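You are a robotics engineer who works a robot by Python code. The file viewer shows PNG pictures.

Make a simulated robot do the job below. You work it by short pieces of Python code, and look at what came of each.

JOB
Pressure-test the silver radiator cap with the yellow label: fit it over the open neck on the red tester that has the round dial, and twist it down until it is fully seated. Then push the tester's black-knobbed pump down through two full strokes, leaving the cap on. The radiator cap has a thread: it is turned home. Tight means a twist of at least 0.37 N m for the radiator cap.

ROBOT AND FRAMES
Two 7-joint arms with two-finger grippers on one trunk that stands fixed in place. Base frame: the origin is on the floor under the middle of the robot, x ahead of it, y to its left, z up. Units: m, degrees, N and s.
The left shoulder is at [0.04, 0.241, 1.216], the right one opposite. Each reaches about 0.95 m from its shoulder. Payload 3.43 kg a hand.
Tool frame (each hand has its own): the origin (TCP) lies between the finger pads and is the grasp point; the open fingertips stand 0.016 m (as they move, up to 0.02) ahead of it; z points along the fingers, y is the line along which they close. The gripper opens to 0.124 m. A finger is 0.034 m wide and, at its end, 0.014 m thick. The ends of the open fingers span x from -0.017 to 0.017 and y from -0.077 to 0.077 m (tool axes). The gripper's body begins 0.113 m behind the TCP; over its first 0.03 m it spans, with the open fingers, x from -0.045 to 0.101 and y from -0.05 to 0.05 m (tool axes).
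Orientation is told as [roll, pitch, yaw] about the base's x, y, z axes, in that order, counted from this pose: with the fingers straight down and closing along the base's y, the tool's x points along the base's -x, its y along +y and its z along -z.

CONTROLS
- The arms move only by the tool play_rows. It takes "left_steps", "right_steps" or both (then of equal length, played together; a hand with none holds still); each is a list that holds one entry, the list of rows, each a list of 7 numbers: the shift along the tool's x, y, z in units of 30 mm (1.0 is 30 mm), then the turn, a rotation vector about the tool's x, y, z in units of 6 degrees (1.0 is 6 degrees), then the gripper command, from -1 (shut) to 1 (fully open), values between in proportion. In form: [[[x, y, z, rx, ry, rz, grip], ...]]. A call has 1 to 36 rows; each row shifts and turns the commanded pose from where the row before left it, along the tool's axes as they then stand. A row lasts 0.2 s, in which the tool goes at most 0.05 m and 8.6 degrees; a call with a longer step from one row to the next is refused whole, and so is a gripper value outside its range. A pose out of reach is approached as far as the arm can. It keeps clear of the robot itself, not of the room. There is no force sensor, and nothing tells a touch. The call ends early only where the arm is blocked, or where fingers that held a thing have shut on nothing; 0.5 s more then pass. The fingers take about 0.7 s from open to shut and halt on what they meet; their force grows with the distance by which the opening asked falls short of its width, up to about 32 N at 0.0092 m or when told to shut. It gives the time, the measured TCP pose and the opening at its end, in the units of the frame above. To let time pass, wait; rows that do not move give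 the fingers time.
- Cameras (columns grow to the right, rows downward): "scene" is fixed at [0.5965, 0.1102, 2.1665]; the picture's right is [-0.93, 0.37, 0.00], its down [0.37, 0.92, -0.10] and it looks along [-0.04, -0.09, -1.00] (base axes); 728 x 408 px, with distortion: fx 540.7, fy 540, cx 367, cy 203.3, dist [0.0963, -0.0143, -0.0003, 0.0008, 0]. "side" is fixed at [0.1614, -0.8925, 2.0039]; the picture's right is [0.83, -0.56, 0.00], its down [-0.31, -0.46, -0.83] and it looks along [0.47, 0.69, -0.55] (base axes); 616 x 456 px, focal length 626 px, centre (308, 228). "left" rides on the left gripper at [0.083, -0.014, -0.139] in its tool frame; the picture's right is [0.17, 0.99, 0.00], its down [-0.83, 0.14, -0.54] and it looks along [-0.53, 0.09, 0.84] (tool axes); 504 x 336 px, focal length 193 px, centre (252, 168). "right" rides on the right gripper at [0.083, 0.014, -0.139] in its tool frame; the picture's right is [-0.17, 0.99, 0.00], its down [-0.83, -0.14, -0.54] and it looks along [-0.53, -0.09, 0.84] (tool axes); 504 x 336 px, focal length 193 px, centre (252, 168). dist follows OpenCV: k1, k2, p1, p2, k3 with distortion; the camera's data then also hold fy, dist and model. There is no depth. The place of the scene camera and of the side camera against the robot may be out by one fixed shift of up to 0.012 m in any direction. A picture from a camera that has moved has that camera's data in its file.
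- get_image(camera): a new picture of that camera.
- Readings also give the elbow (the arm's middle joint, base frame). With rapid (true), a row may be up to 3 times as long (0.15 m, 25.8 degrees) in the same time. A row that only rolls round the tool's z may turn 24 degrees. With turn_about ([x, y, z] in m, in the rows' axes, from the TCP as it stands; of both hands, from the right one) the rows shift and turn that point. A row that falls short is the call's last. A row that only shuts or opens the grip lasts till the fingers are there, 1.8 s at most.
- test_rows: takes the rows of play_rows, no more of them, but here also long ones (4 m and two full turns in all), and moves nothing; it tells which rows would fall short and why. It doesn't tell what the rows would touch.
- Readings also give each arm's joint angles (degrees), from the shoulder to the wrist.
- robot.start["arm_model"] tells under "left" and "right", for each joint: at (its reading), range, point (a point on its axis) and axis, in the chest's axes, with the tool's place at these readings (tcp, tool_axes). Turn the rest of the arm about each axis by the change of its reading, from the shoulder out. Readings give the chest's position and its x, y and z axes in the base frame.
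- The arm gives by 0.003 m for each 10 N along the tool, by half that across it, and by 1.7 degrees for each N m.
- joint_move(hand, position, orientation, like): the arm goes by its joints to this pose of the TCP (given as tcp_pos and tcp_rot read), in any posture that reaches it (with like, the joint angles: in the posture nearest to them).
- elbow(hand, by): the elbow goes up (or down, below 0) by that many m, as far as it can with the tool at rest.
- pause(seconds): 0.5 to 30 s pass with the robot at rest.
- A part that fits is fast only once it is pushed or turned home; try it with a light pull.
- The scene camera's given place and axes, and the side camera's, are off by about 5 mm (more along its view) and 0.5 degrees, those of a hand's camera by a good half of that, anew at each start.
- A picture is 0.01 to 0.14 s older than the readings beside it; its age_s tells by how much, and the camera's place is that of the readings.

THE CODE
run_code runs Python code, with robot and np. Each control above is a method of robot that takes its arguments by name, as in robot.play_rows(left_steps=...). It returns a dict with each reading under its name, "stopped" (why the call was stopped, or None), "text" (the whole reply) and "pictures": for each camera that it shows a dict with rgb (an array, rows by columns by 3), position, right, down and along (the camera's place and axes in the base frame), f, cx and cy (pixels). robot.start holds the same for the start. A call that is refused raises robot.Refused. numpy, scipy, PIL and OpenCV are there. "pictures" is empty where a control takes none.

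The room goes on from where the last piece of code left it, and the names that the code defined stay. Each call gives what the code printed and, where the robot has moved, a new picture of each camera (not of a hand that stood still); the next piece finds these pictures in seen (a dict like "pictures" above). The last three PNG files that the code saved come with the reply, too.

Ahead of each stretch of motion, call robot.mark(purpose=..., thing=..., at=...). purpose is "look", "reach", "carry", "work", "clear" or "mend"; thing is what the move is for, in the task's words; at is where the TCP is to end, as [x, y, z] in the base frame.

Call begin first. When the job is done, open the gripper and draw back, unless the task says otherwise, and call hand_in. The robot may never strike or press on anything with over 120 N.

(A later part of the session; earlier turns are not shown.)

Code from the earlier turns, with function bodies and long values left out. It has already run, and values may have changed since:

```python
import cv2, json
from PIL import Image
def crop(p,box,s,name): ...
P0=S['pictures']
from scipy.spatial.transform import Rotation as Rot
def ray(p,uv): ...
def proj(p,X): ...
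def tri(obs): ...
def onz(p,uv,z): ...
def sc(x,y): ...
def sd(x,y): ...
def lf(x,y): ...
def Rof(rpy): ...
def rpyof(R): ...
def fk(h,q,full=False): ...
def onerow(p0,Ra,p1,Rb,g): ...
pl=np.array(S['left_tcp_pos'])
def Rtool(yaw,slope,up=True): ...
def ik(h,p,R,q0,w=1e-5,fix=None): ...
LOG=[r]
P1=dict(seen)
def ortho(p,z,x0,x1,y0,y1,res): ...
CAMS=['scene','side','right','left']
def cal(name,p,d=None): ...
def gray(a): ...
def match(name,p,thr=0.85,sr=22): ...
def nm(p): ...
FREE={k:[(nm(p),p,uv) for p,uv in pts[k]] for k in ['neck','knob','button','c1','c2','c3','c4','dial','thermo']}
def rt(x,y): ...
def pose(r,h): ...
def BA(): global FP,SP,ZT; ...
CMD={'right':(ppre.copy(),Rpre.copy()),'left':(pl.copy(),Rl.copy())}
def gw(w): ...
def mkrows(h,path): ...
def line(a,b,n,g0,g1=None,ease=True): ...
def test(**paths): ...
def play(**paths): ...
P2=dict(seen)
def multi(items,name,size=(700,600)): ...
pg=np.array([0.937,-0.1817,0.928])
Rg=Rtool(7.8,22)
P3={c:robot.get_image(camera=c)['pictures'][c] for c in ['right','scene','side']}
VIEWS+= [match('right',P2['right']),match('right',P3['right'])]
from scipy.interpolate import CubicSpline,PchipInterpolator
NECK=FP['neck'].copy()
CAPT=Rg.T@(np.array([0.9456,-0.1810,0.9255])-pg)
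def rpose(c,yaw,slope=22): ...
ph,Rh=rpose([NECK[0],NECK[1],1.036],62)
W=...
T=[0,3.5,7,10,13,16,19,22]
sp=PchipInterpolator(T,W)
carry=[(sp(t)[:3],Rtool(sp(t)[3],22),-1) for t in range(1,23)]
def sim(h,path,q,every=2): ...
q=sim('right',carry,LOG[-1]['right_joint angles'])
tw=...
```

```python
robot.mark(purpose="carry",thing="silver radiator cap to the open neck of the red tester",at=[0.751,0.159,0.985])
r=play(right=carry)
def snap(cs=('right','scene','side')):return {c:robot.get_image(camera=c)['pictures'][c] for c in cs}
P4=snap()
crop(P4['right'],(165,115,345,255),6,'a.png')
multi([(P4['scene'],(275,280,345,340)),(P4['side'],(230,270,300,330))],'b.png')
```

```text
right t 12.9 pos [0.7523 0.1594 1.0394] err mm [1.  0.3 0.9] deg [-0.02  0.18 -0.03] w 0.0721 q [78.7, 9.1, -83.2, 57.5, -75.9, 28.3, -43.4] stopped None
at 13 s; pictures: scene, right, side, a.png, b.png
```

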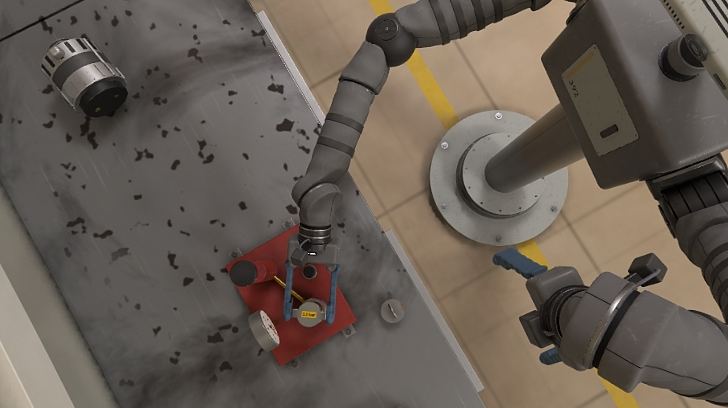

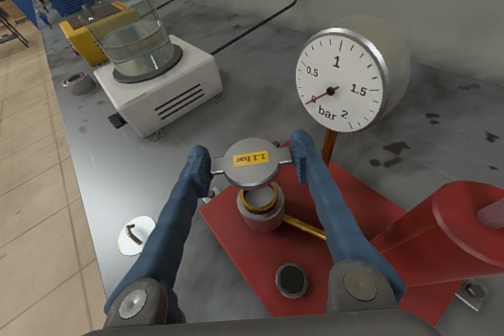

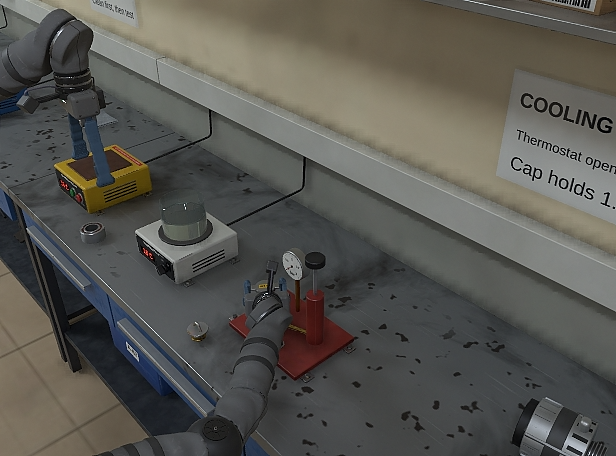

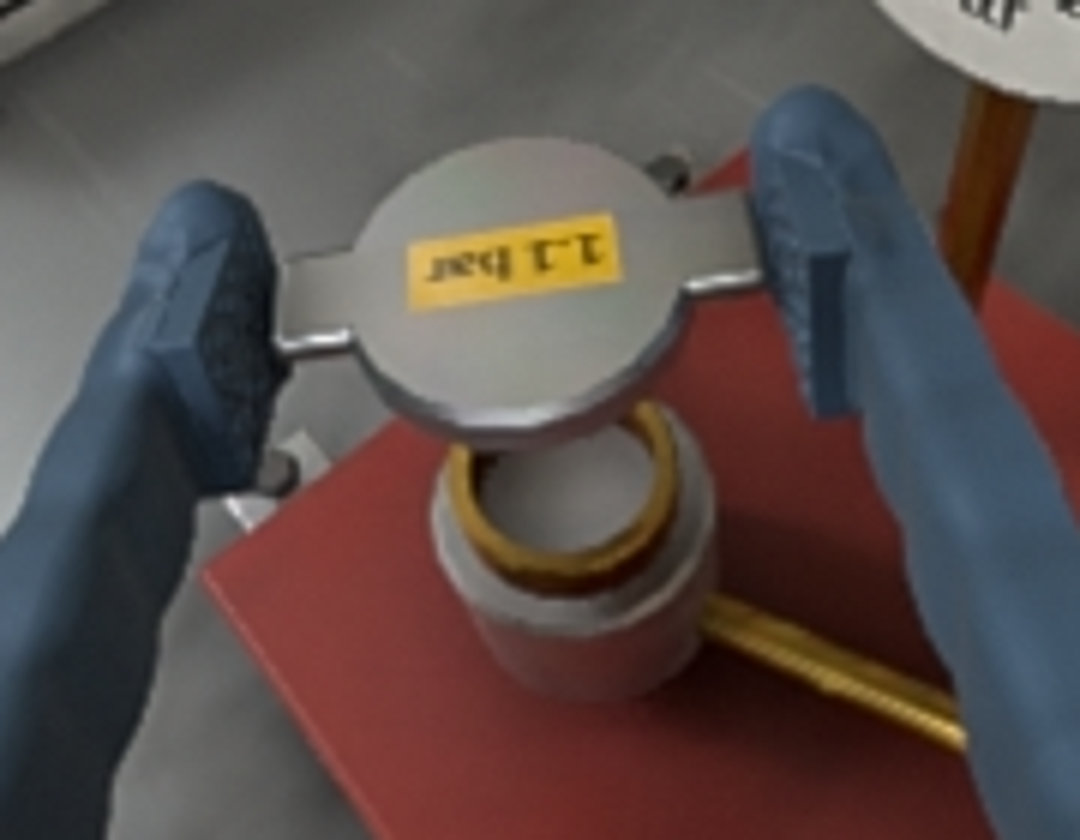

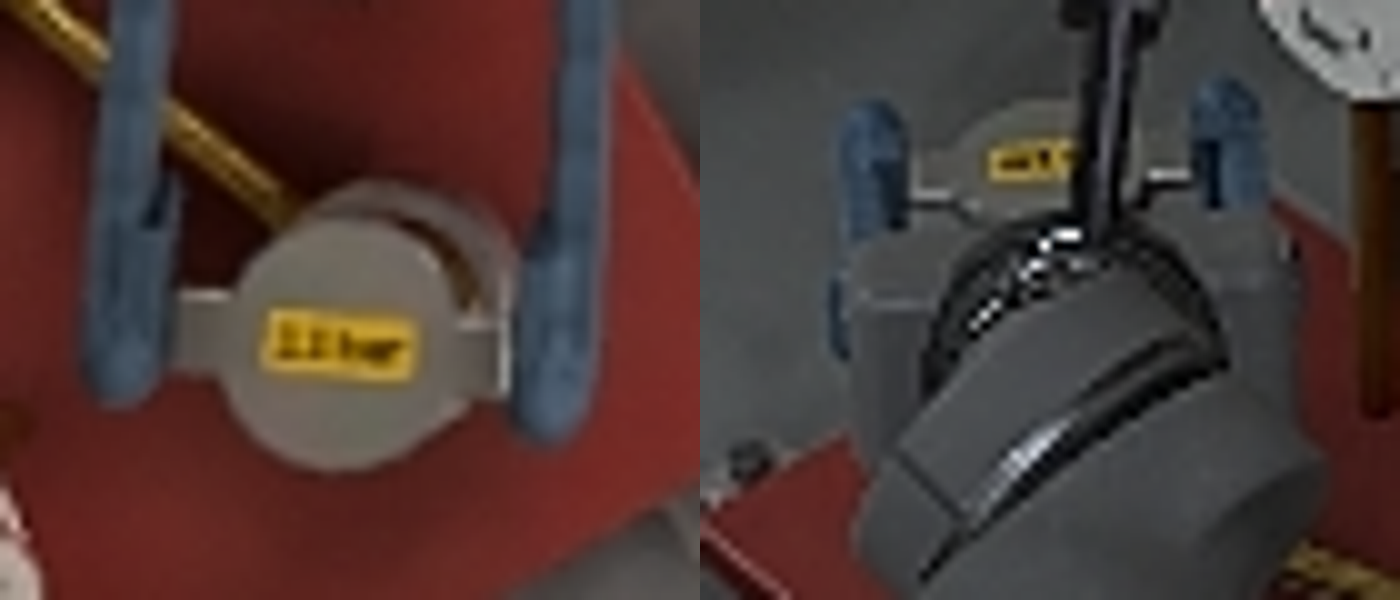

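```python
def circ(c,r,n=72):
    a=np.linspace(0,2*np.pi,n);return np.array(c)+r*np.c_[np.cos(a),np.sin(a),0*a]
def over(name,p,box,s,curves):
    im=np.array(Image.fromarray(p['rgb']).crop(box).resize(((box[2]-box[0])*s,(box[3]-box[1])*s),Image.BICUBIC))
    for X,col in curves:
        for uv in (proj(cal(name,p),X)-box[:2])*s: cv2.circle(im,tuple(int(v) for v in uv),1,col,-1)
    return im
VIEWS.append(match('right',P4['right']));print(len(VIEWS[-1][2]))
pc=cal('right',P4['right'])
def fitc(pc,uvs,z):
    X=np.array([onz(pc,uv,z)[:2] for uv in uvs]);A=np.c_[2*X,np.ones(len(X))];s=np.linalg.lstsq(A,(X**2).sum(1),rcond=None)[0];r=np.sqrt(s[2]+s[:2]@s[:2])
    return np.r_[s[:2],z],r,np.abs(np.linalg.norm(X-s[:2],axis=1)-r).max()
inner=np.array([(467,460),(472,495),(495,530),(530,551),(570,556),(610,543),(643,512),(659,470),(655,440),(640,412)])/6+[165,115]
cN=fitc(pc,inner,0.972);print(cN)
FREE['neck'].append(('right',P4['right'],proj(pc,cN[0])[0]))
FREE['c2'].append(('right',P4['right'],np.array([165+202/6,115+572/6])))
FREE['held']=[('scene',P4['scene'],np.array([275+340/10,280+346/10])),('right',P4['right'],np.array([165+516/6,115+261/6]))]
BA()
N=FP['neck'];cv=[(circ(N,0.0175),(0,255,0)),(circ(N,0.021),(0,255,0)),(circ(N-[0,0,0.016],0.0275),(0,255,255)),(circ([N[0],N[1],0.911],0.0275),(255,255,0))]
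Image.fromarray(over('right',P4['right'],(205,125,305,240),9,cv+[(circ(FP['held'],0.0245),(255,0,255))])).save('a.png')
Image.fromarray(np.hstack([over('scene',P0['scene'],(292,290,336,334),16,cv),over('side',P0['side'],(244,292,288,336),16,cv)])).save('b.png')
print('cmd cap',CMD['right'][0]+CMD['right'][1]@CAPT, 'fk',fk('right',r['right_joint angles'])[0],CMD['right'][0])
print('cap by ray',onz(cal('right',P4['right']),FREE['held'][1][2],1.036),onz(cal('scene',P4['scene']),FREE['held'][0][2],1.036))
```

```text
5
(array([0.7554, 0.1662, 0.972 ]), np.float64(0.018094429481253886), np.float64(0.00040604538905111495))
scene [ 7.4366 -4.6023 -1.2659] [0.2588 0.0225 0.2137]
side [ 5.1094 -7.3971  2.812 ] [ 0.0682 -0.0744  0.2948]
right [ 1.4333 -1.1475  4.3439] [-0.2235 -0.1273 -0.0163]
left [-0.4663  0.6483 -2.4522] [-0.1673 -0.1981 -0.471 ]
ZT 0.8985985905216348 0.0009070160757131848 med 0.10730922007591441
neck [0.7557 0.1664 0.972 ] [0.0008 0.0008 0.0016] [(0.1, 0.0), (-0.1, 0.2), (-0.1, 0.9), (0.0, -0.2)]
knob [0.8226 0.0438 1.1663] [0.001  0.0008 0.0017] [(0.1, 0.1), (-0.0, 0.4), (-0.1, 0.8)]
button [0.7363 0.0829 0.9235] [0.001  0.0008 0.0022] [(0.3, 0.0), (-0.0, 0.7), (-0.2, 0.6), (0.2, 0.8)]
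c1 [ 0.7136 -0.0305  0.9103] [0.001  0.0008 0.0017] [(-0.1, 0.1), (-0.2, 0.1), (-0.3, 0.3)]
c2 [0.6781 0.2254 0.9114] [0.0008 0.0009 0.0016] [(0.1, 0.1), (-0.1, 0.2), (-0.2, 0.7), (0.0, -0.1)]
c3 [0.873  0.2527 0.9111] [0.0012 0.001  0.002 ] [(-0.0, 0.1), (-0.0, -0.1), (-0.2, -0.1)]
c4 [ 0.9107 -0.0021  0.911 ] [0.0011 0.0009 0.0018] [(-0.2, -0.0), (-0.2, 0.0), (-0.1, 0.0)]
dial [0.8301 0.1563 1.0687] [0.001  0.0008 0.0016] [(0.0, -0.1), (0.1, -0.1), (0.1, -0.0)]
thermo [0.5939 0.2333 0.934 ] [0.001 0.001 0.002] [(-0.0, 0.1), (-0.4, 0.2), (-0.3, 0.7)]
cap [ 0.9458 -0.1814  0.9252] [0.001  0.0005 0.0014] [(-0.1, -0.3), (0.0, -0.0), (0.3, 0.2), (0.0, 0.2), (-0.8, -0.1), (0.0, -0.0), (1.0, 0.2)]
held [0.7566 0.165  1.0358] [0.0007 0.001  0.0016] [(-0.2, 0.0), (-0.1, -0.2)]
cmd cap [0.7557 0.1665 1.036 ] fk [0.7513 0.1581 1.0383] [0.7513 0.1591 1.0385]
cap by ray [0.7565 0.1646 1.036 ] [0.7563 0.165  1.036 ]
at 13 s; pictures: a.png, b.png
```

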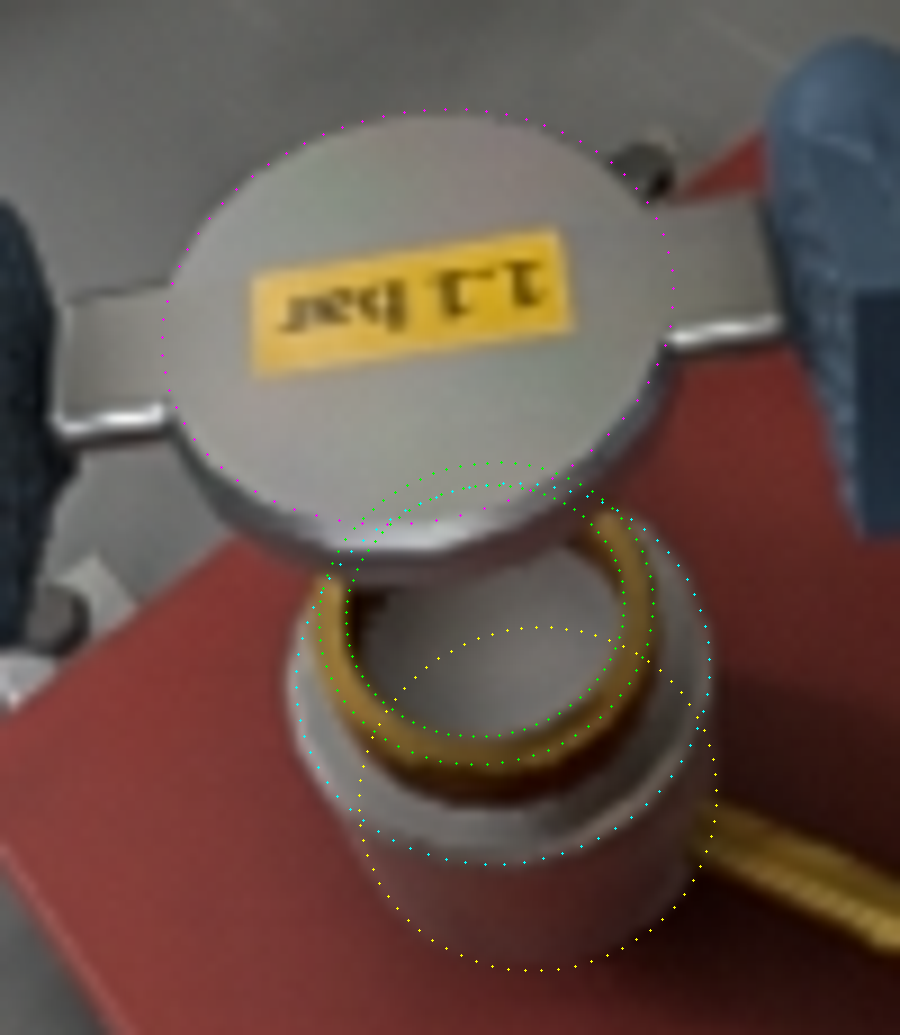

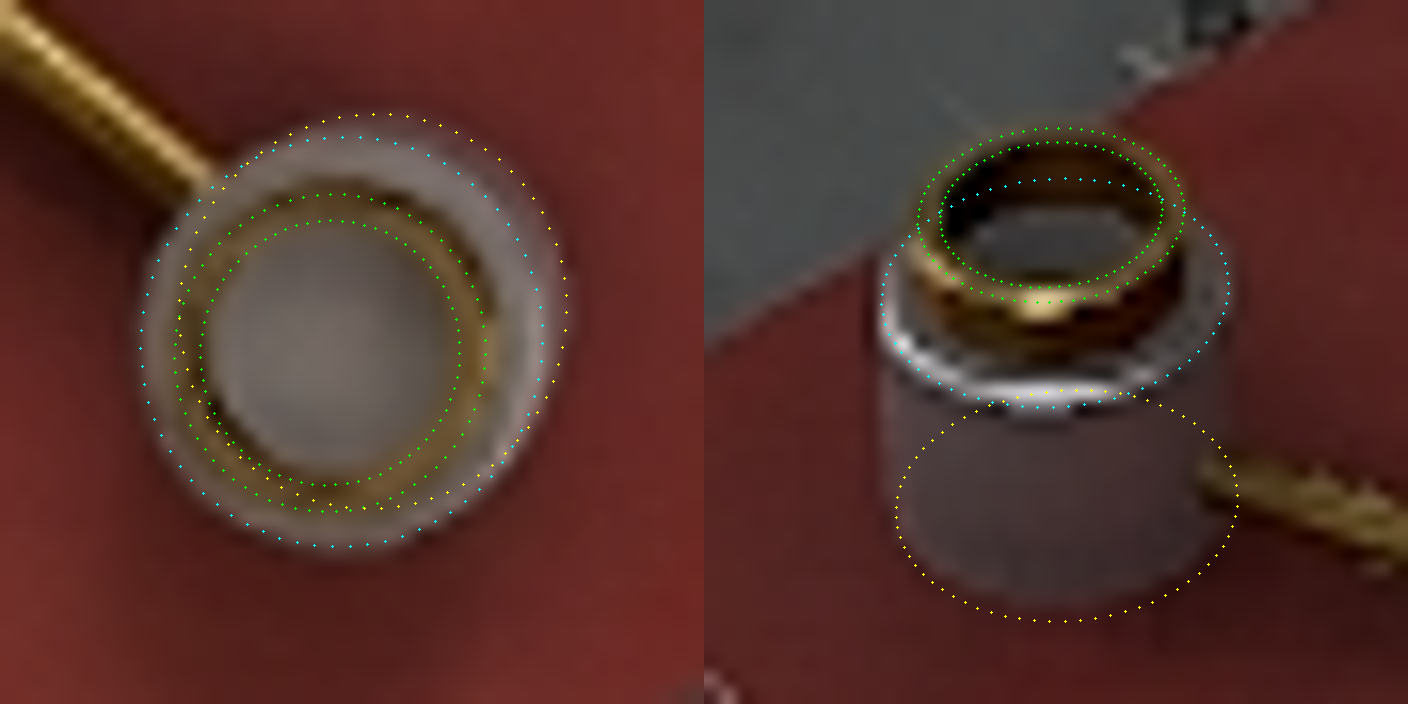

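```python
AX=np.array([0.7556,0.1665,0])
CAPT=CMD['right'][1].T@(np.array([0.7564,0.1652,1.036])-CMD['right'][0])
path=[(*rpose(AX+[0,0,z],62),-1) for z in (1.031,1.021,1.010,1.002,0.997,0.993,0.990,0.987)]
r=play(right=path)
def rep(h,r):
    p,R=fk(h,r[h+'_joint angles']);print('fk err mm',((p-CMD[h][0])*1000).round(1),Rot.from_matrix(R@CMD[h][1].T).as_rotvec(degrees=True).round(2))
rep('right',r)
P5=snap()
Image.fromarray(over('right',P5['right'],(185,115,325,225),8,cv[2:]+[(circ(AX+[0,0,0.987],0.0245),(255,0,255))])).save('a.png')
multi([(P5['scene'],(275,280,345,340)),(P5['side'],(230,280,300,340))],'b.png')
```

```text
right t 14.8 pos [0.7512 0.1585 0.9911] err mm [ 0.7 -1.9  1.6] deg [0.07 0.13 0.17] w 0.0721 q [73.4, 7.4, -80.9, 54.1, -74.5, 27.4, -50.2] stopped None
fk err mm [ 0.2 -0.3  0.6] [0.12 0.18 0.02]
at 15 s; pictures: scene, right, side, a.png, b.png
```

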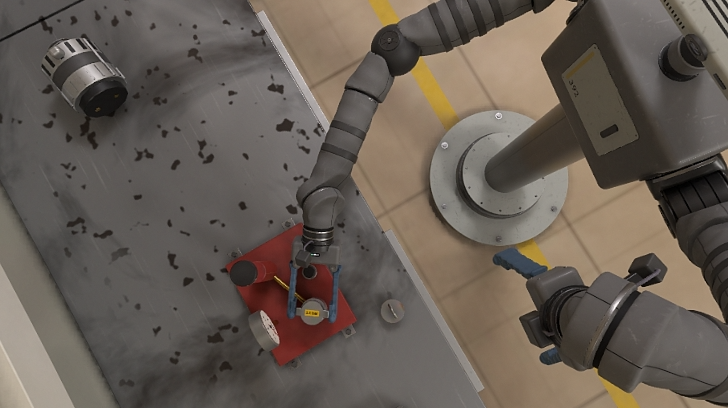

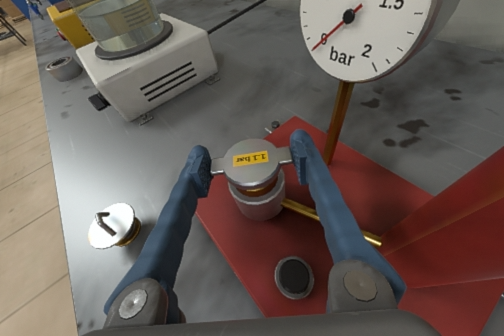

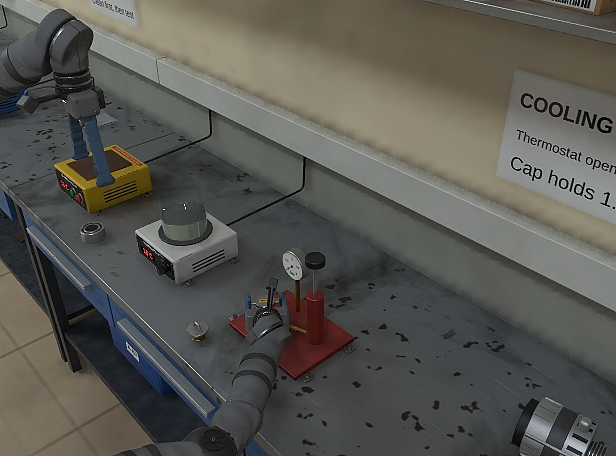

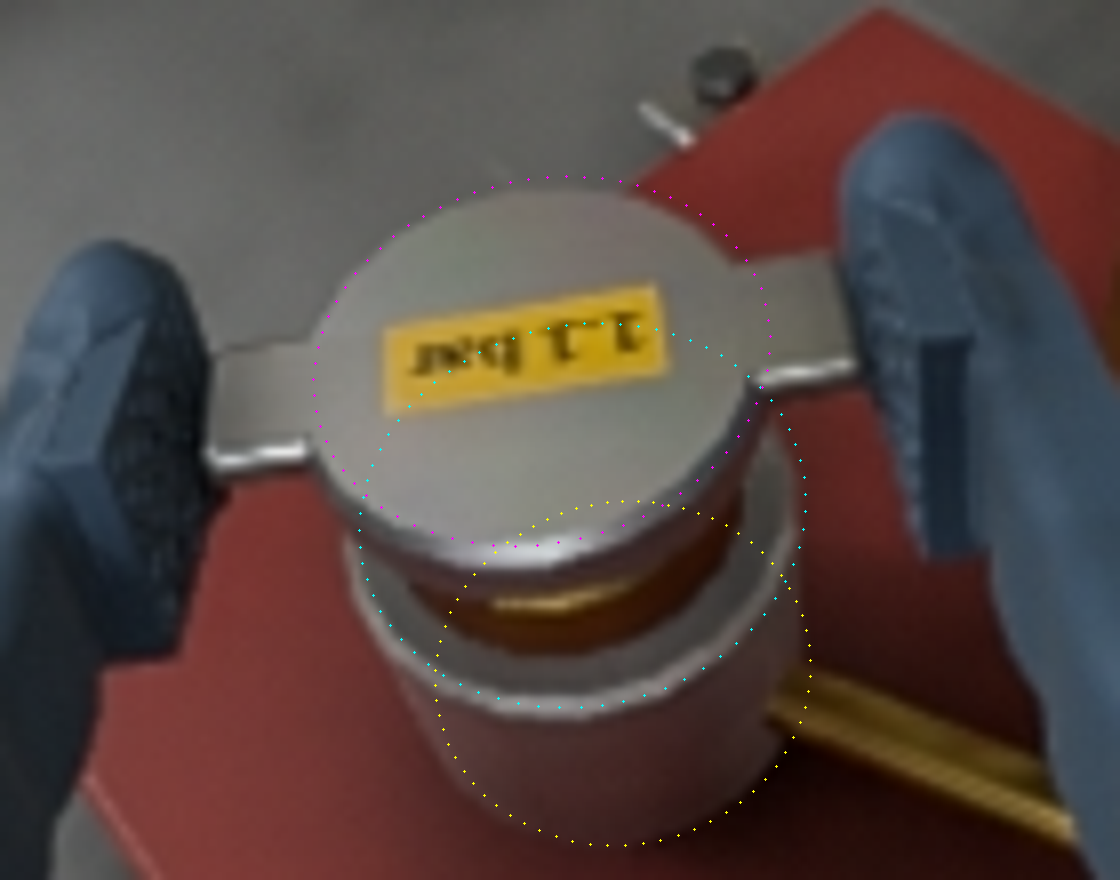

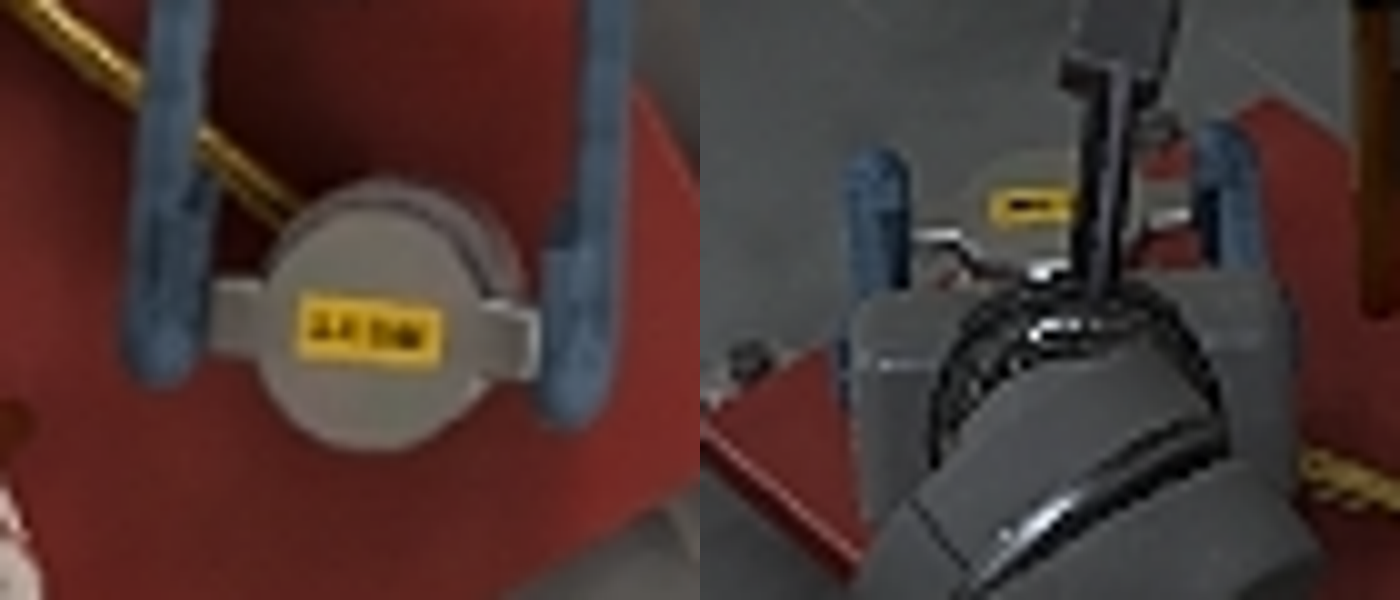

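```python
r=play(right=[(*rpose(AX+[0,0,z],62),-1) for z in (0.985,0.983,0.9815)])
rep('right',r)
P6=snap()
multi([(P5['right'],(195,120,315,225)),(P6['right'],(195,120,315,225))],'a.png',(720,630))
def track(pa,pb,uvs,win=15):
    a=cv2.cvtColor(pa['rgb'],cv2.COLOR_RGB2GRAY);b=cv2.cvtColor(pb['rgb'],cv2.COLOR_RGB2GRAY)
    u=np.array(uvs,np.float32).reshape(-1,1,2)
    v,st,_=cv2.calcOpticalFlowPyrLK(a,b,u,None,winSize=(win,win),maxLevel=2)
    return (v-u).reshape(-1,2)
def dzcam(h,pa,pb,keys):
    pc=cal(h,pa);X=np.array([FP[k] for k in keys]);uv=proj(pc,X);d=track(pa,pb,uv,25)
    J=proj(pc,X-[0,0,0.001])-uv
    return {k:round(float(dd@j/(j@j)),1) for k,dd,j in zip(keys,d,J)}
print(dzcam('right',P5['right'],P6['right'],['dial','c3','thermo']))
print('cap in hand',track(P4['right'],P5['right'],[(238,160),(264,157)],11),track(P5['right'],P6['right'],[(238,160),(264,157)],11))
```

```text
right t 15.7 pos [0.7514 0.159  0.9889] err mm [ 0.9 -1.4  4.9] deg [ 0.23  0.   -0.02] w 0.0721 q [73.0, 7.4, -80.4, 54.0, -74.3, 27.4, -51.0] stopped None
fk err mm [ 0.3 -0.7  5.2] [0.36 0.02 0.06]
{'dial': -0.9, 'c3': -0.6, 'thermo': -1.0}
cap in hand [[-0.1183  0.215 ]
 [-7.92    1.0798]] [[0.4097 0.1583]
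 [0.0321 0.5122]]
at 16 s; pictures: scene, side, a.png
```

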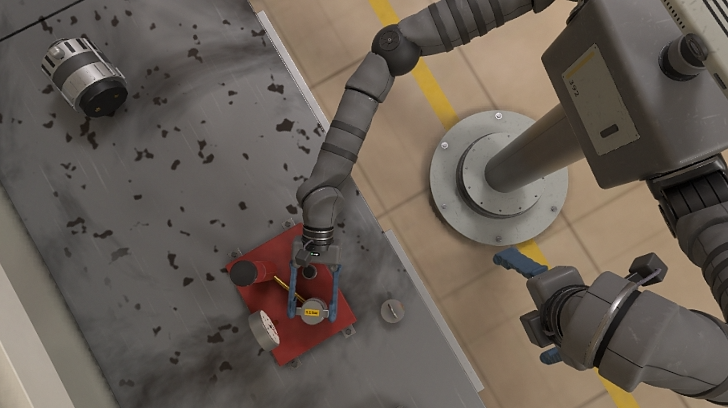

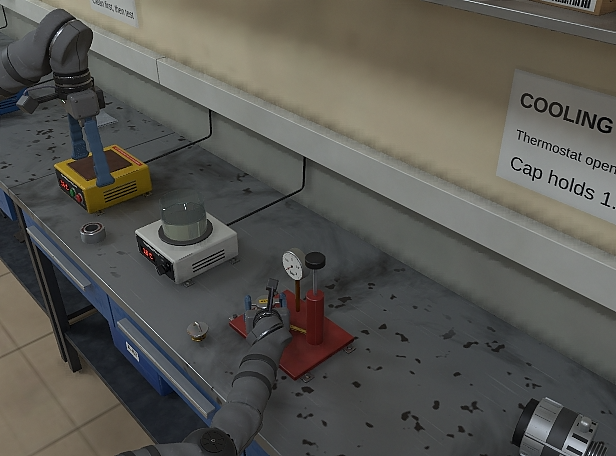

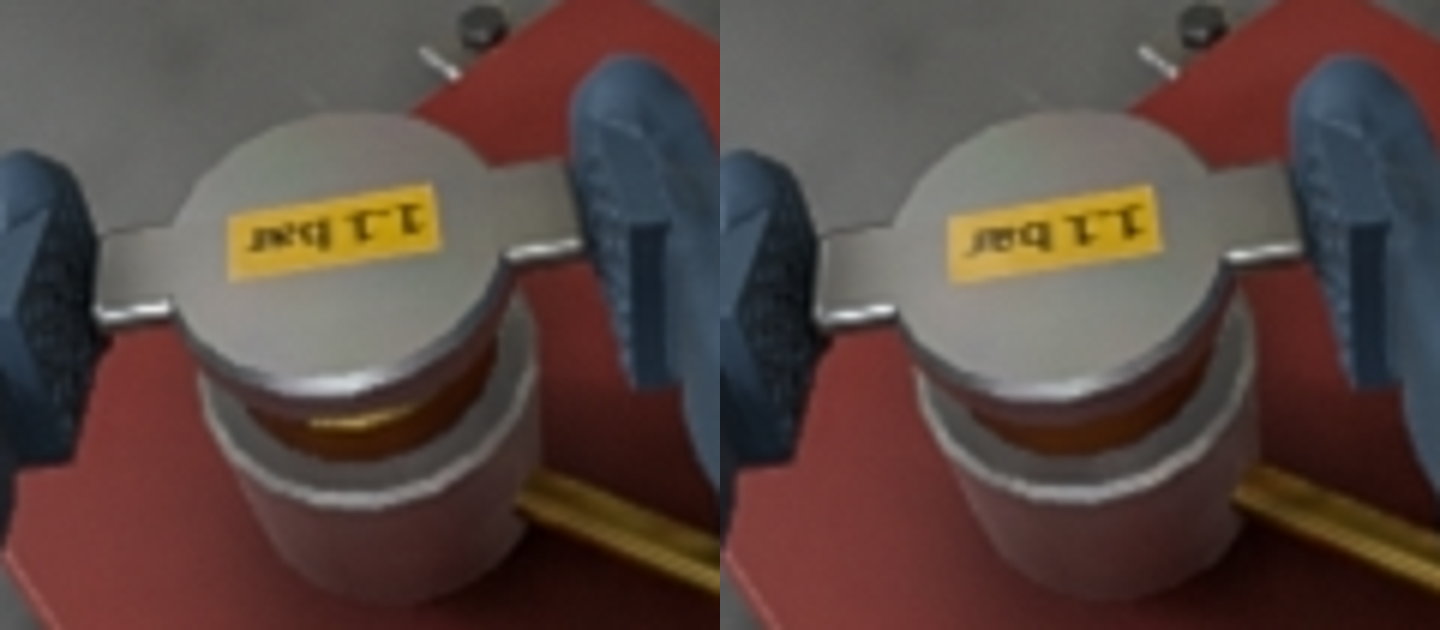

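```python
robot.mark(purpose="work",thing="silver radiator cap: start its thread clockwise",at=[0.749,0.162,0.988])
path=[(*rpose(AX+[0,0,z],y),-1) for y,z in [(60.5,0.984),(57,0.9845),(53,0.9845),(49,0.9845),(45,0.9845),(42,0.9845)]]
print(test(right=path))
r=play(right=path);rep('right',r)
P7=snap()
multi([(P6['right'],(195,120,315,225)),(P7['right'],(195,120,315,225))],'a.png',(720,630))
```

```text
every row is in reach
right t 17.6 pos [0.7498 0.1616 0.9892] err mm [ 1.1 -0.9  2.2] deg [ 0.19 -0.64  0.26] w 0.0721 q [105.6, -7.9, -146.8, 69.2, -18.0, -25.5, -8.0] stopped None
fk err mm [ 1.  -1.6  2. ] [ 0.14 -0.6   0.07]
at 18 s; pictures: scene, right, side, a.png
```

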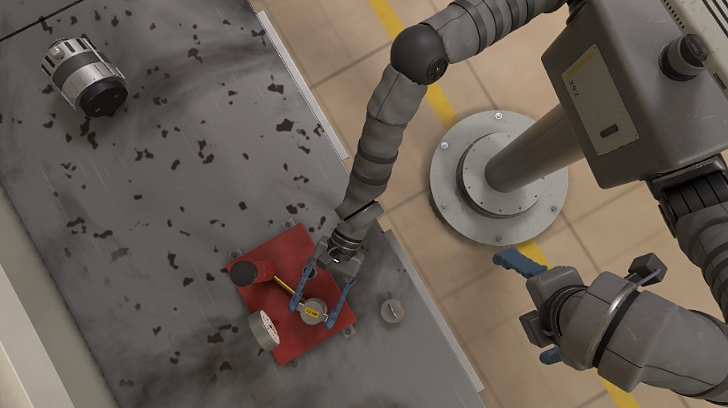

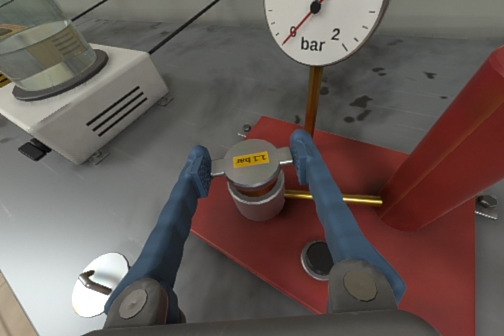

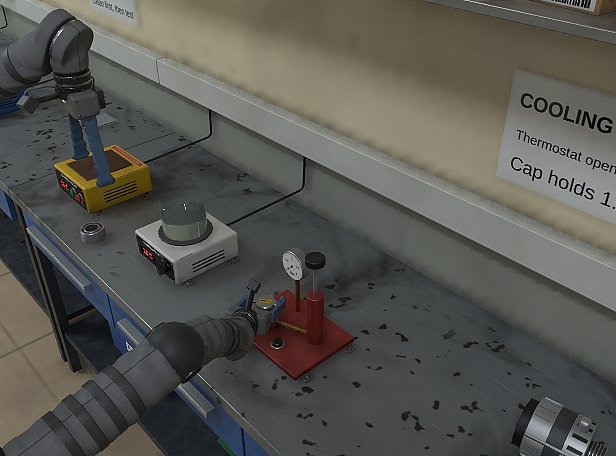

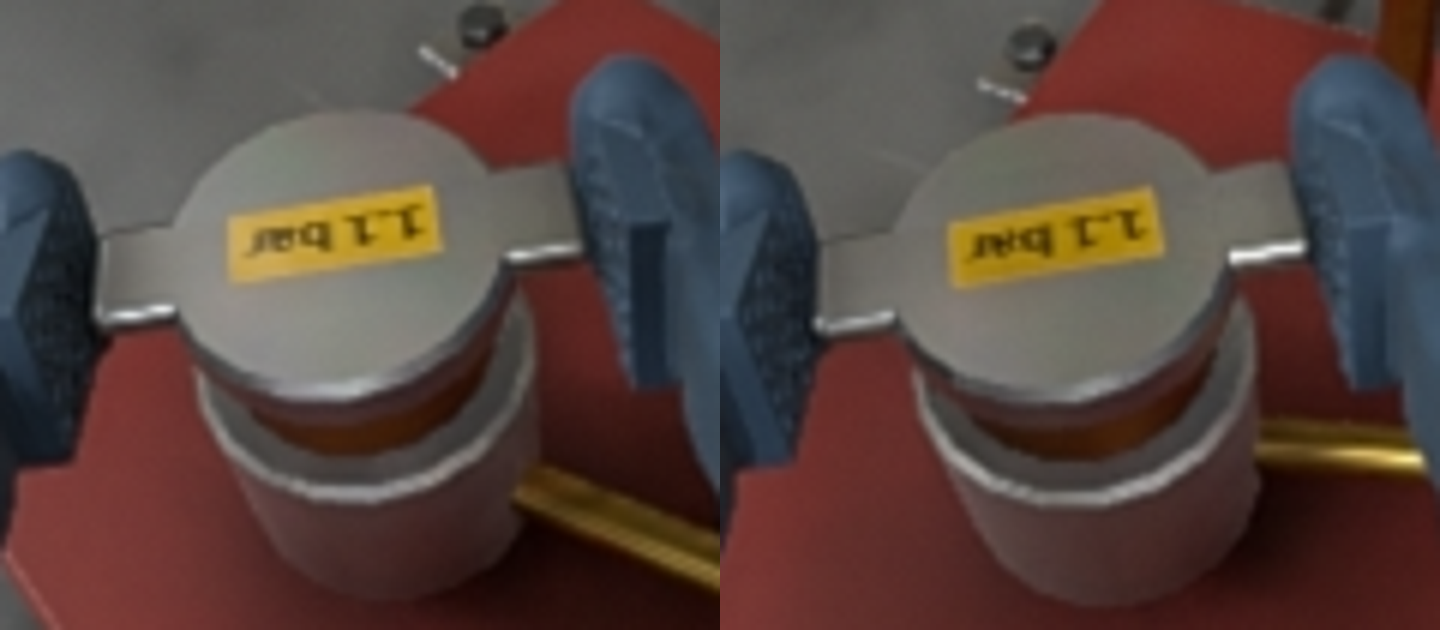

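```python
path=[(*rpose(AX+[0,0,0.9845-0.0005*(42-y)/42],y),-1) for y in (40,36,31,26,21,16,11,6,2,0)]
print(test(right=path))
sim('right',path,r['right_joint angles'],1)
path2=path+[(*rpose(AX+[0,0,0.984],y),-1) for y in (-3,-6,-9,-12)]
print(test(right=path2))
```

```text
every row is in reach
0 [0.749 0.163 0.987] [ 106.   -9. -147.   70.  -11.  -26.  -12.] 0.0
1 [0.748 0.163 0.987] [ 107.  -10. -147.   71.    2.  -29.  -20.] 0.0
2 [0.748 0.164 0.987] [ 107.  -13. -147.   71.   15.  -34.  -26.] 0.0
3 [0.748 0.165 0.987] [ 107.  -15. -147.   71.   26.  -38.  -30.] 0.0
4 [0.748 0.165 0.987] [ 107.  -17. -147.   70.   36.  -42.  -33.] 0.0
5 [0.748 0.166 0.987] [ 107.  -20. -147.   68.   45.  -46.  -35.] 0.0
6 [0.748 0.167 0.987] [ 106.  -22. -147.   65.   54.  -50.  -38.] 0.0
7 [0.748 0.167 0.987] [ 104.  -23. -143.   62.   60.  -57.  -41.] 0.0
8 [0.748 0.168 0.987] [ 101.  -23. -139.   58.   63.  -63.  -45.] 0.0
9 [0.748 0.168 0.986] [  99.  -23. -136.   56.   64.  -66.  -46.] 0.0
every row is in reach
at 18 s; pictures: scene, side
```

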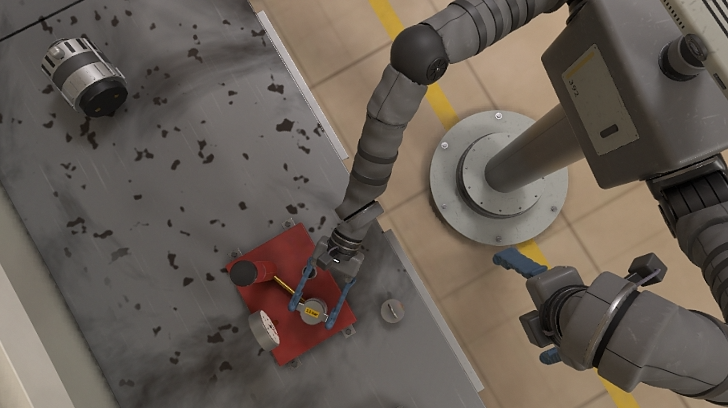

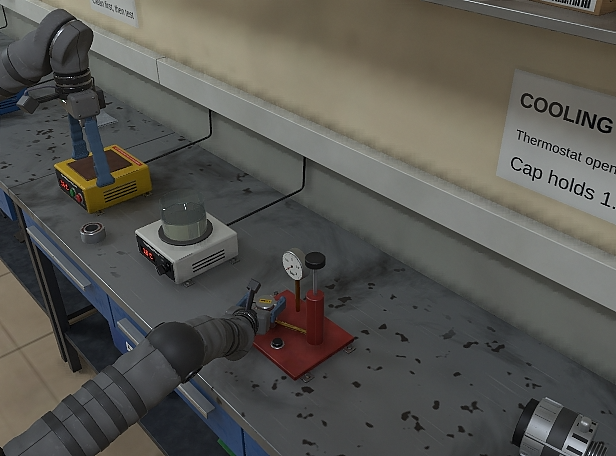

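```python
robot.mark(purpose="work",thing="silver radiator cap: turn it clockwise",at=[0.748,0.168,0.987])
path=[(*rpose(AX+[0,0,0.9848-0.0005*(42-y)/42],y),-1) for y in (40,36,31,26,21,16,11,6,2,-1,-3)]
r=play(right=path);rep('right',r)
P8=snap()
multi([(P7['right'],(195,120,315,225)),(P8['right'],(195,120,315,225))],'a.png',(720,630))
multi([(P8['scene'],(275,280,345,340)),(P8['side'],(230,280,300,340))],'b.png')
```

```text
right t 20.3 pos [0.7475 0.1658 0.9885] err mm [-0.4 -2.8  1.7] deg [-0.31 -0.29  0.06] w 0.0721 q [93.5, -21.0, -126.6, 53.0, 60.0, -73.7, -49.6] stopped None
fk err mm [ 0.3 -2.6  1.2] [-0.32 -0.25 -0.07]
at 20 s; pictures: scene, right, side, a.png, b.png
```

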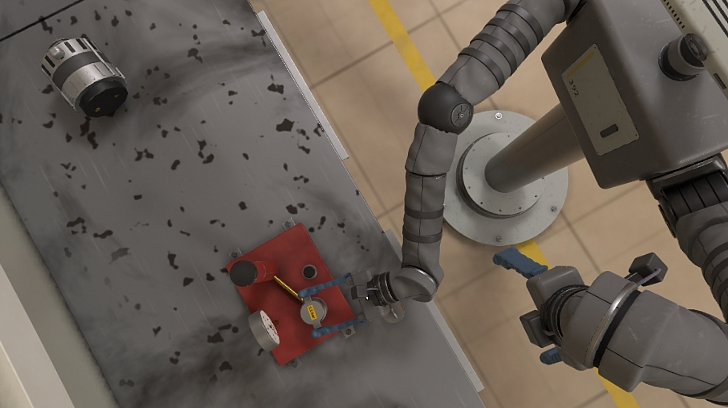

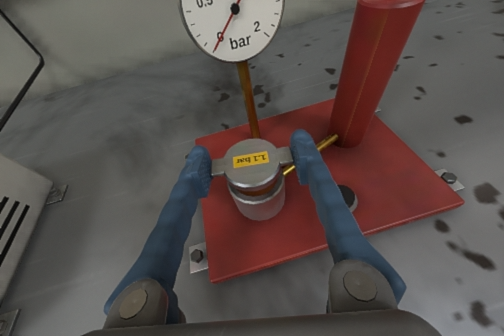

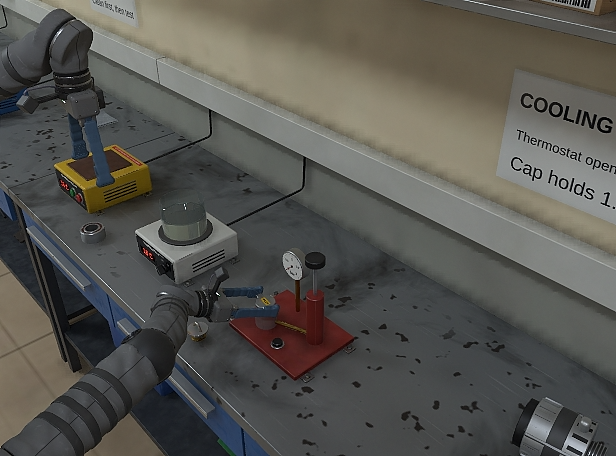

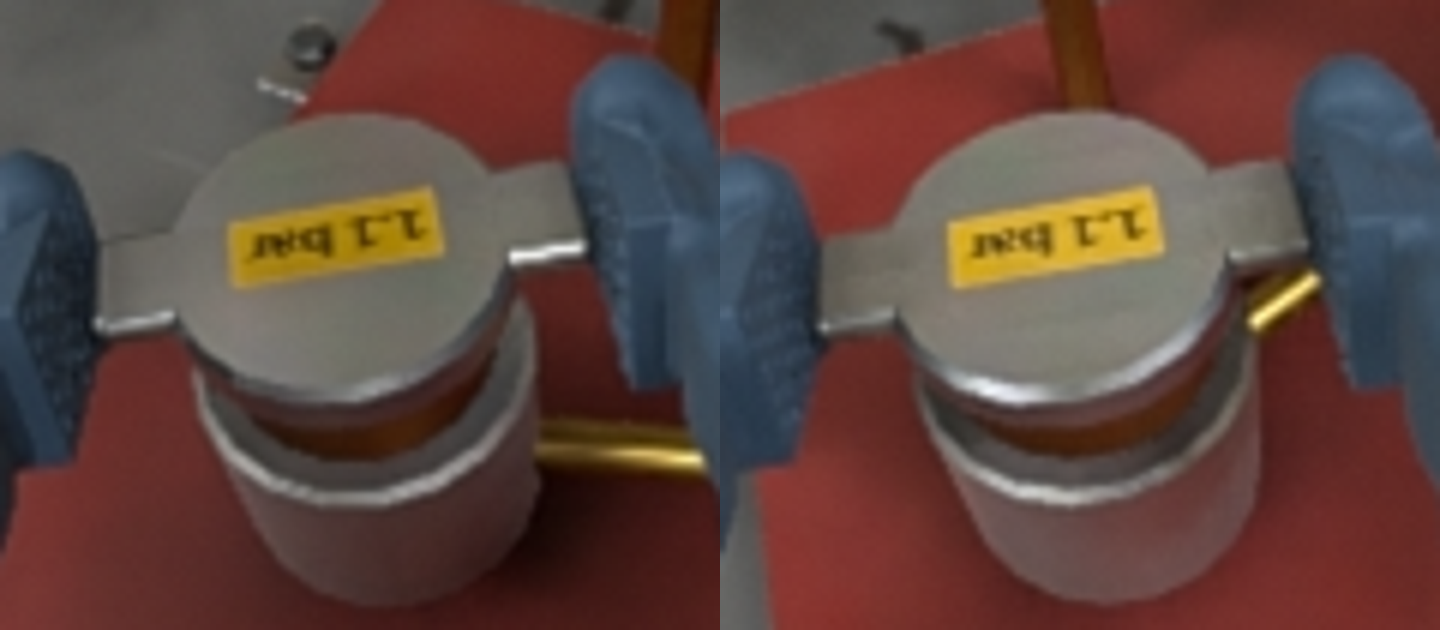

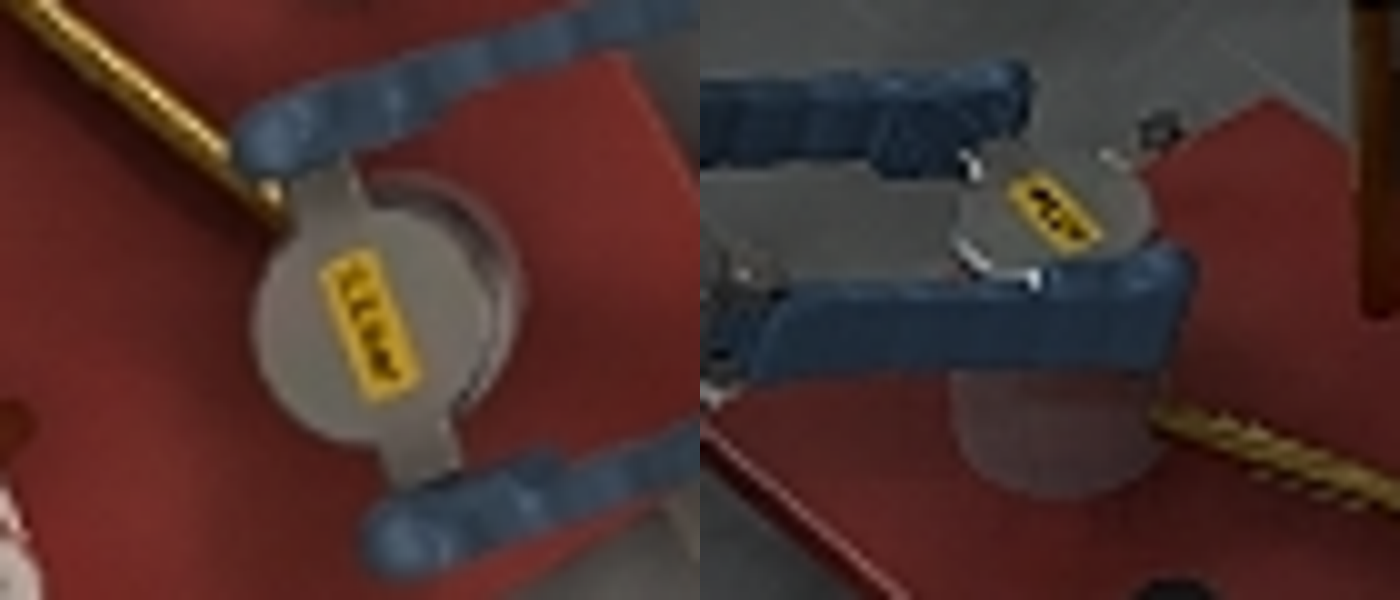

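```python
AX=np.array([0.7553,0.1660,0])
def lpose(z,yaw,sl=65):
    R=Rtool(yaw,sl);return AX+[0,0,z]-0.008*R[:,2],R
p0,R_=CMD['right'];p0=p0+[0,-0.0025,0.001]
go=gw(0.094)
rel=[(p0,R_,gw(0.075)),(p0,R_,go)]
spr=PchipInterpolator([0,4,8,12,16],np.array([[*p0,-3],[0.705,0.163,1.015,0],[0.655,0.09,1.05,10],[0.62,-0.05,1.075,12],[0.61,-0.14,1.085,10]]))
NL=26
retreat=[(spr(min(t,16))[:3],Rtool(spr(min(t,16))[3],22),go) for t in range(1,NL+1)]
phl,Rhl=lpose(1.035,65)
la=line(CMD['left'],(phl,Rhl),NL,1,gw(0.08))
B=np.array([pl,pl+[0.1,0,-0.02],phl+[-0.03,0.0,0.16],phl])
lin=[]
for i,(p,R,g) in enumerate(la):
    t=(i+1)/NL;s=0.3*t+0.7*(3*t*t-2*t**3)
    lin.append(((1-s)**3*B[0]+3*s*(1-s)**2*B[1]+3*s*s*(1-s)*B[2]+s**3*B[3],R,g))
print(test(right=retreat,left=lin))
qr=r['right_joint angles'];ql=r['left_joint angles']
def skel(h,q):
    p,R,ps=fk(h,q,True);a=np.linspace(0,1,8)[:,None]
    return np.vstack([ps[3]+(ps[5]-ps[3])*a,ps[5]+(p-ps[5])*a,p+R@[0.09,0,-0.14]])
for i in range(NL):
    qr,e1=ik('right',*retreat[i][:2],qr);ql,e2=ik('left',*lin[i][:2],ql)
    if i%3==1:print(i,qr.round(),ql.round(),round(e1+e2,4),np.linalg.norm(skel('right',qr)[:,None]-skel('left',ql),axis=2).min().round(3),lin[i][0])
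print(test(left=lin+[(*lpose(0.981,y),0) for y in (65,45,25,5,-15,-35,-55,-70,-77)]))
```

```text
every row is in reach
1 [  97.  -19. -125.   62.   61.  -78.  -46.] [ 154.   29. -119.   68. -115.  163.  141.] 0.0 0.336 [0.4385 0.2429 1.4352]
4 [ 103.  -13. -124.   77.   60.  -81.  -40.] [ 151.   25. -122.   63. -114.  160.  129.] 0.0 0.305 [0.4693 0.2397 1.4217]
7 [ 111.    1. -125.  101.   52.  -80.  -37.] [ 146.   19. -124.   57. -113.  155.  115.] 0.0 0.261 [0.5168 0.2306 1.3901]
10 [ 117.   18. -129.  119.   44.  -79.  -36.] [ 137.   14. -124.   51. -113.  148.  103.] 0.0 0.288 [0.5758 0.2153 1.3374]
13 [ 121.   31. -134.  128.   37.  -74.  -39.] [ 127.    7. -124.   42. -113.  138.   90.] 0.0 0.34 [0.637  0.1968 1.2683]
16 [ 123.   37. -137.  130.   35.  -72.  -41.] [ 117.    1. -123.   33. -114.  128.   77.] 0.0 0.347 [0.6899 0.18   1.1932]
19 [ 123.   37. -137.  130.   35.  -72.  -41.] [ 108.   -3. -123.   25. -114.  119.   67.] 0.0 0.31 [0.7269 0.1687 1.1243]
22 [ 123.   37. -137.  130.   35.  -72.  -41.] [ 103.   -4. -122.   24. -115.  110.   61.] 0.0 0.29 [0.7467 0.1638 1.0718]
25 [ 123.   37. -137.  130.   35.  -72.  -41.] [ 101.   -3. -121.   27. -115.  105.   60.] 0.0 0.286 [0.7539 0.1629 1.0423]
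every row is in reach
at 20 s; pictures: scene, side
```

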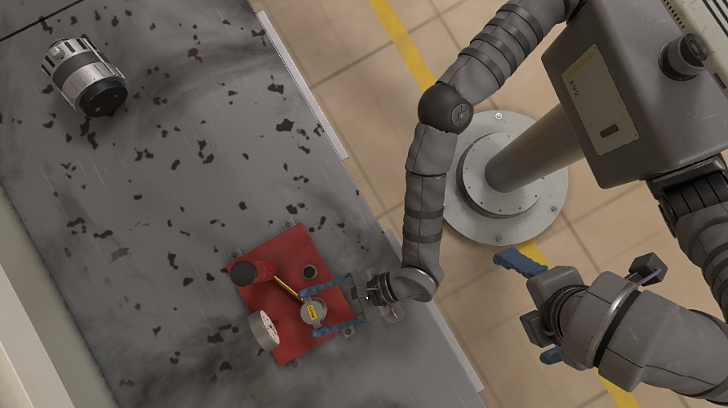

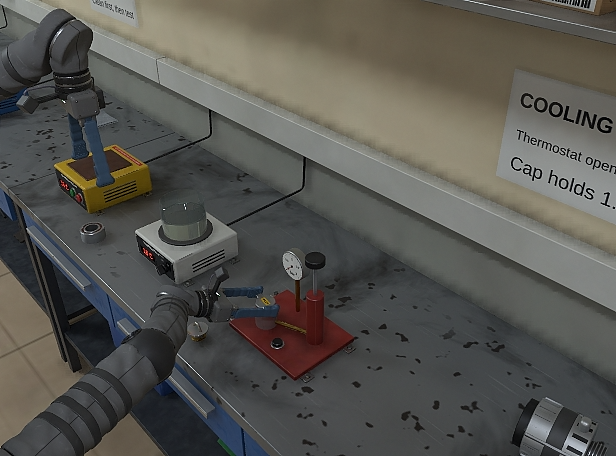

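```python
spr=PchipInterpolator([0,4,8,12,16],np.array([[*p0,-3,22],[0.705,0.163,1.015,0,21],[0.655,0.09,1.04,10,17],[0.635,-0.05,1.05,17,12],[0.64,-0.14,1.05,20,8]]))
retreat=[(spr(min(t,16))[:3],Rtool(*spr(min(t,16))[3:]),go) for t in range(1,NL+1)]
t_=test(right=retreat,left=lin);print(t_)
assert t_.startswith('every')
robot.mark(purpose="clear",thing="silver radiator cap",at=[0.64,-0.14,1.05])
r=play(right=rel+[rel[-1]])
assert r['right_width']>0.088
robot.mark(purpose="reach",thing="silver radiator cap (left hand takes over, right draws back)",at=[0.754,0.163,0.988])
r=play(right=retreat,left=lin);rep('left',r)
P9=snap(CAMS)
Image.fromarray(over('left',P9['left'],(170,80,340,210),7,[(circ(AX+[0,0,0.9855],0.0245),(255,0,255))])).save('a.png')
```

```text
every row is in reach
right t 21.4 pos [0.7475 0.1665 0.9875] err mm [-0.4  0.4 -0.3] deg [-0.14  0.21  0.13] w 0.0936 q [92.8, -20.2, -124.5, 53.3, 59.0, -74.5, -50.5] stopped None
right t 27.4 pos [ 0.6387 -0.1401  1.0503] err mm [-1.3 -0.1  0.3] deg [ 0.07  0.24 -0.11] w 0.0936 q [99.1, 48.3, -124.6, 121.9, -2.3, -63.7, -45.5] stopped None
left t 27.4 pos [0.7536 0.1614 1.0415] err mm [-0.3 -1.5 -0.8] deg [-0.  0.  0.] w 0.0801 q [101.3, -3.4, -122.1, 27.6, -113.9, 105.1, 59.9] stopped None
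fk err mm [-0.9 -1.9 -0.5] [-0.02  0.05 -0.03]
at 27 s; pictures: scene, right, left, side, a.png
```

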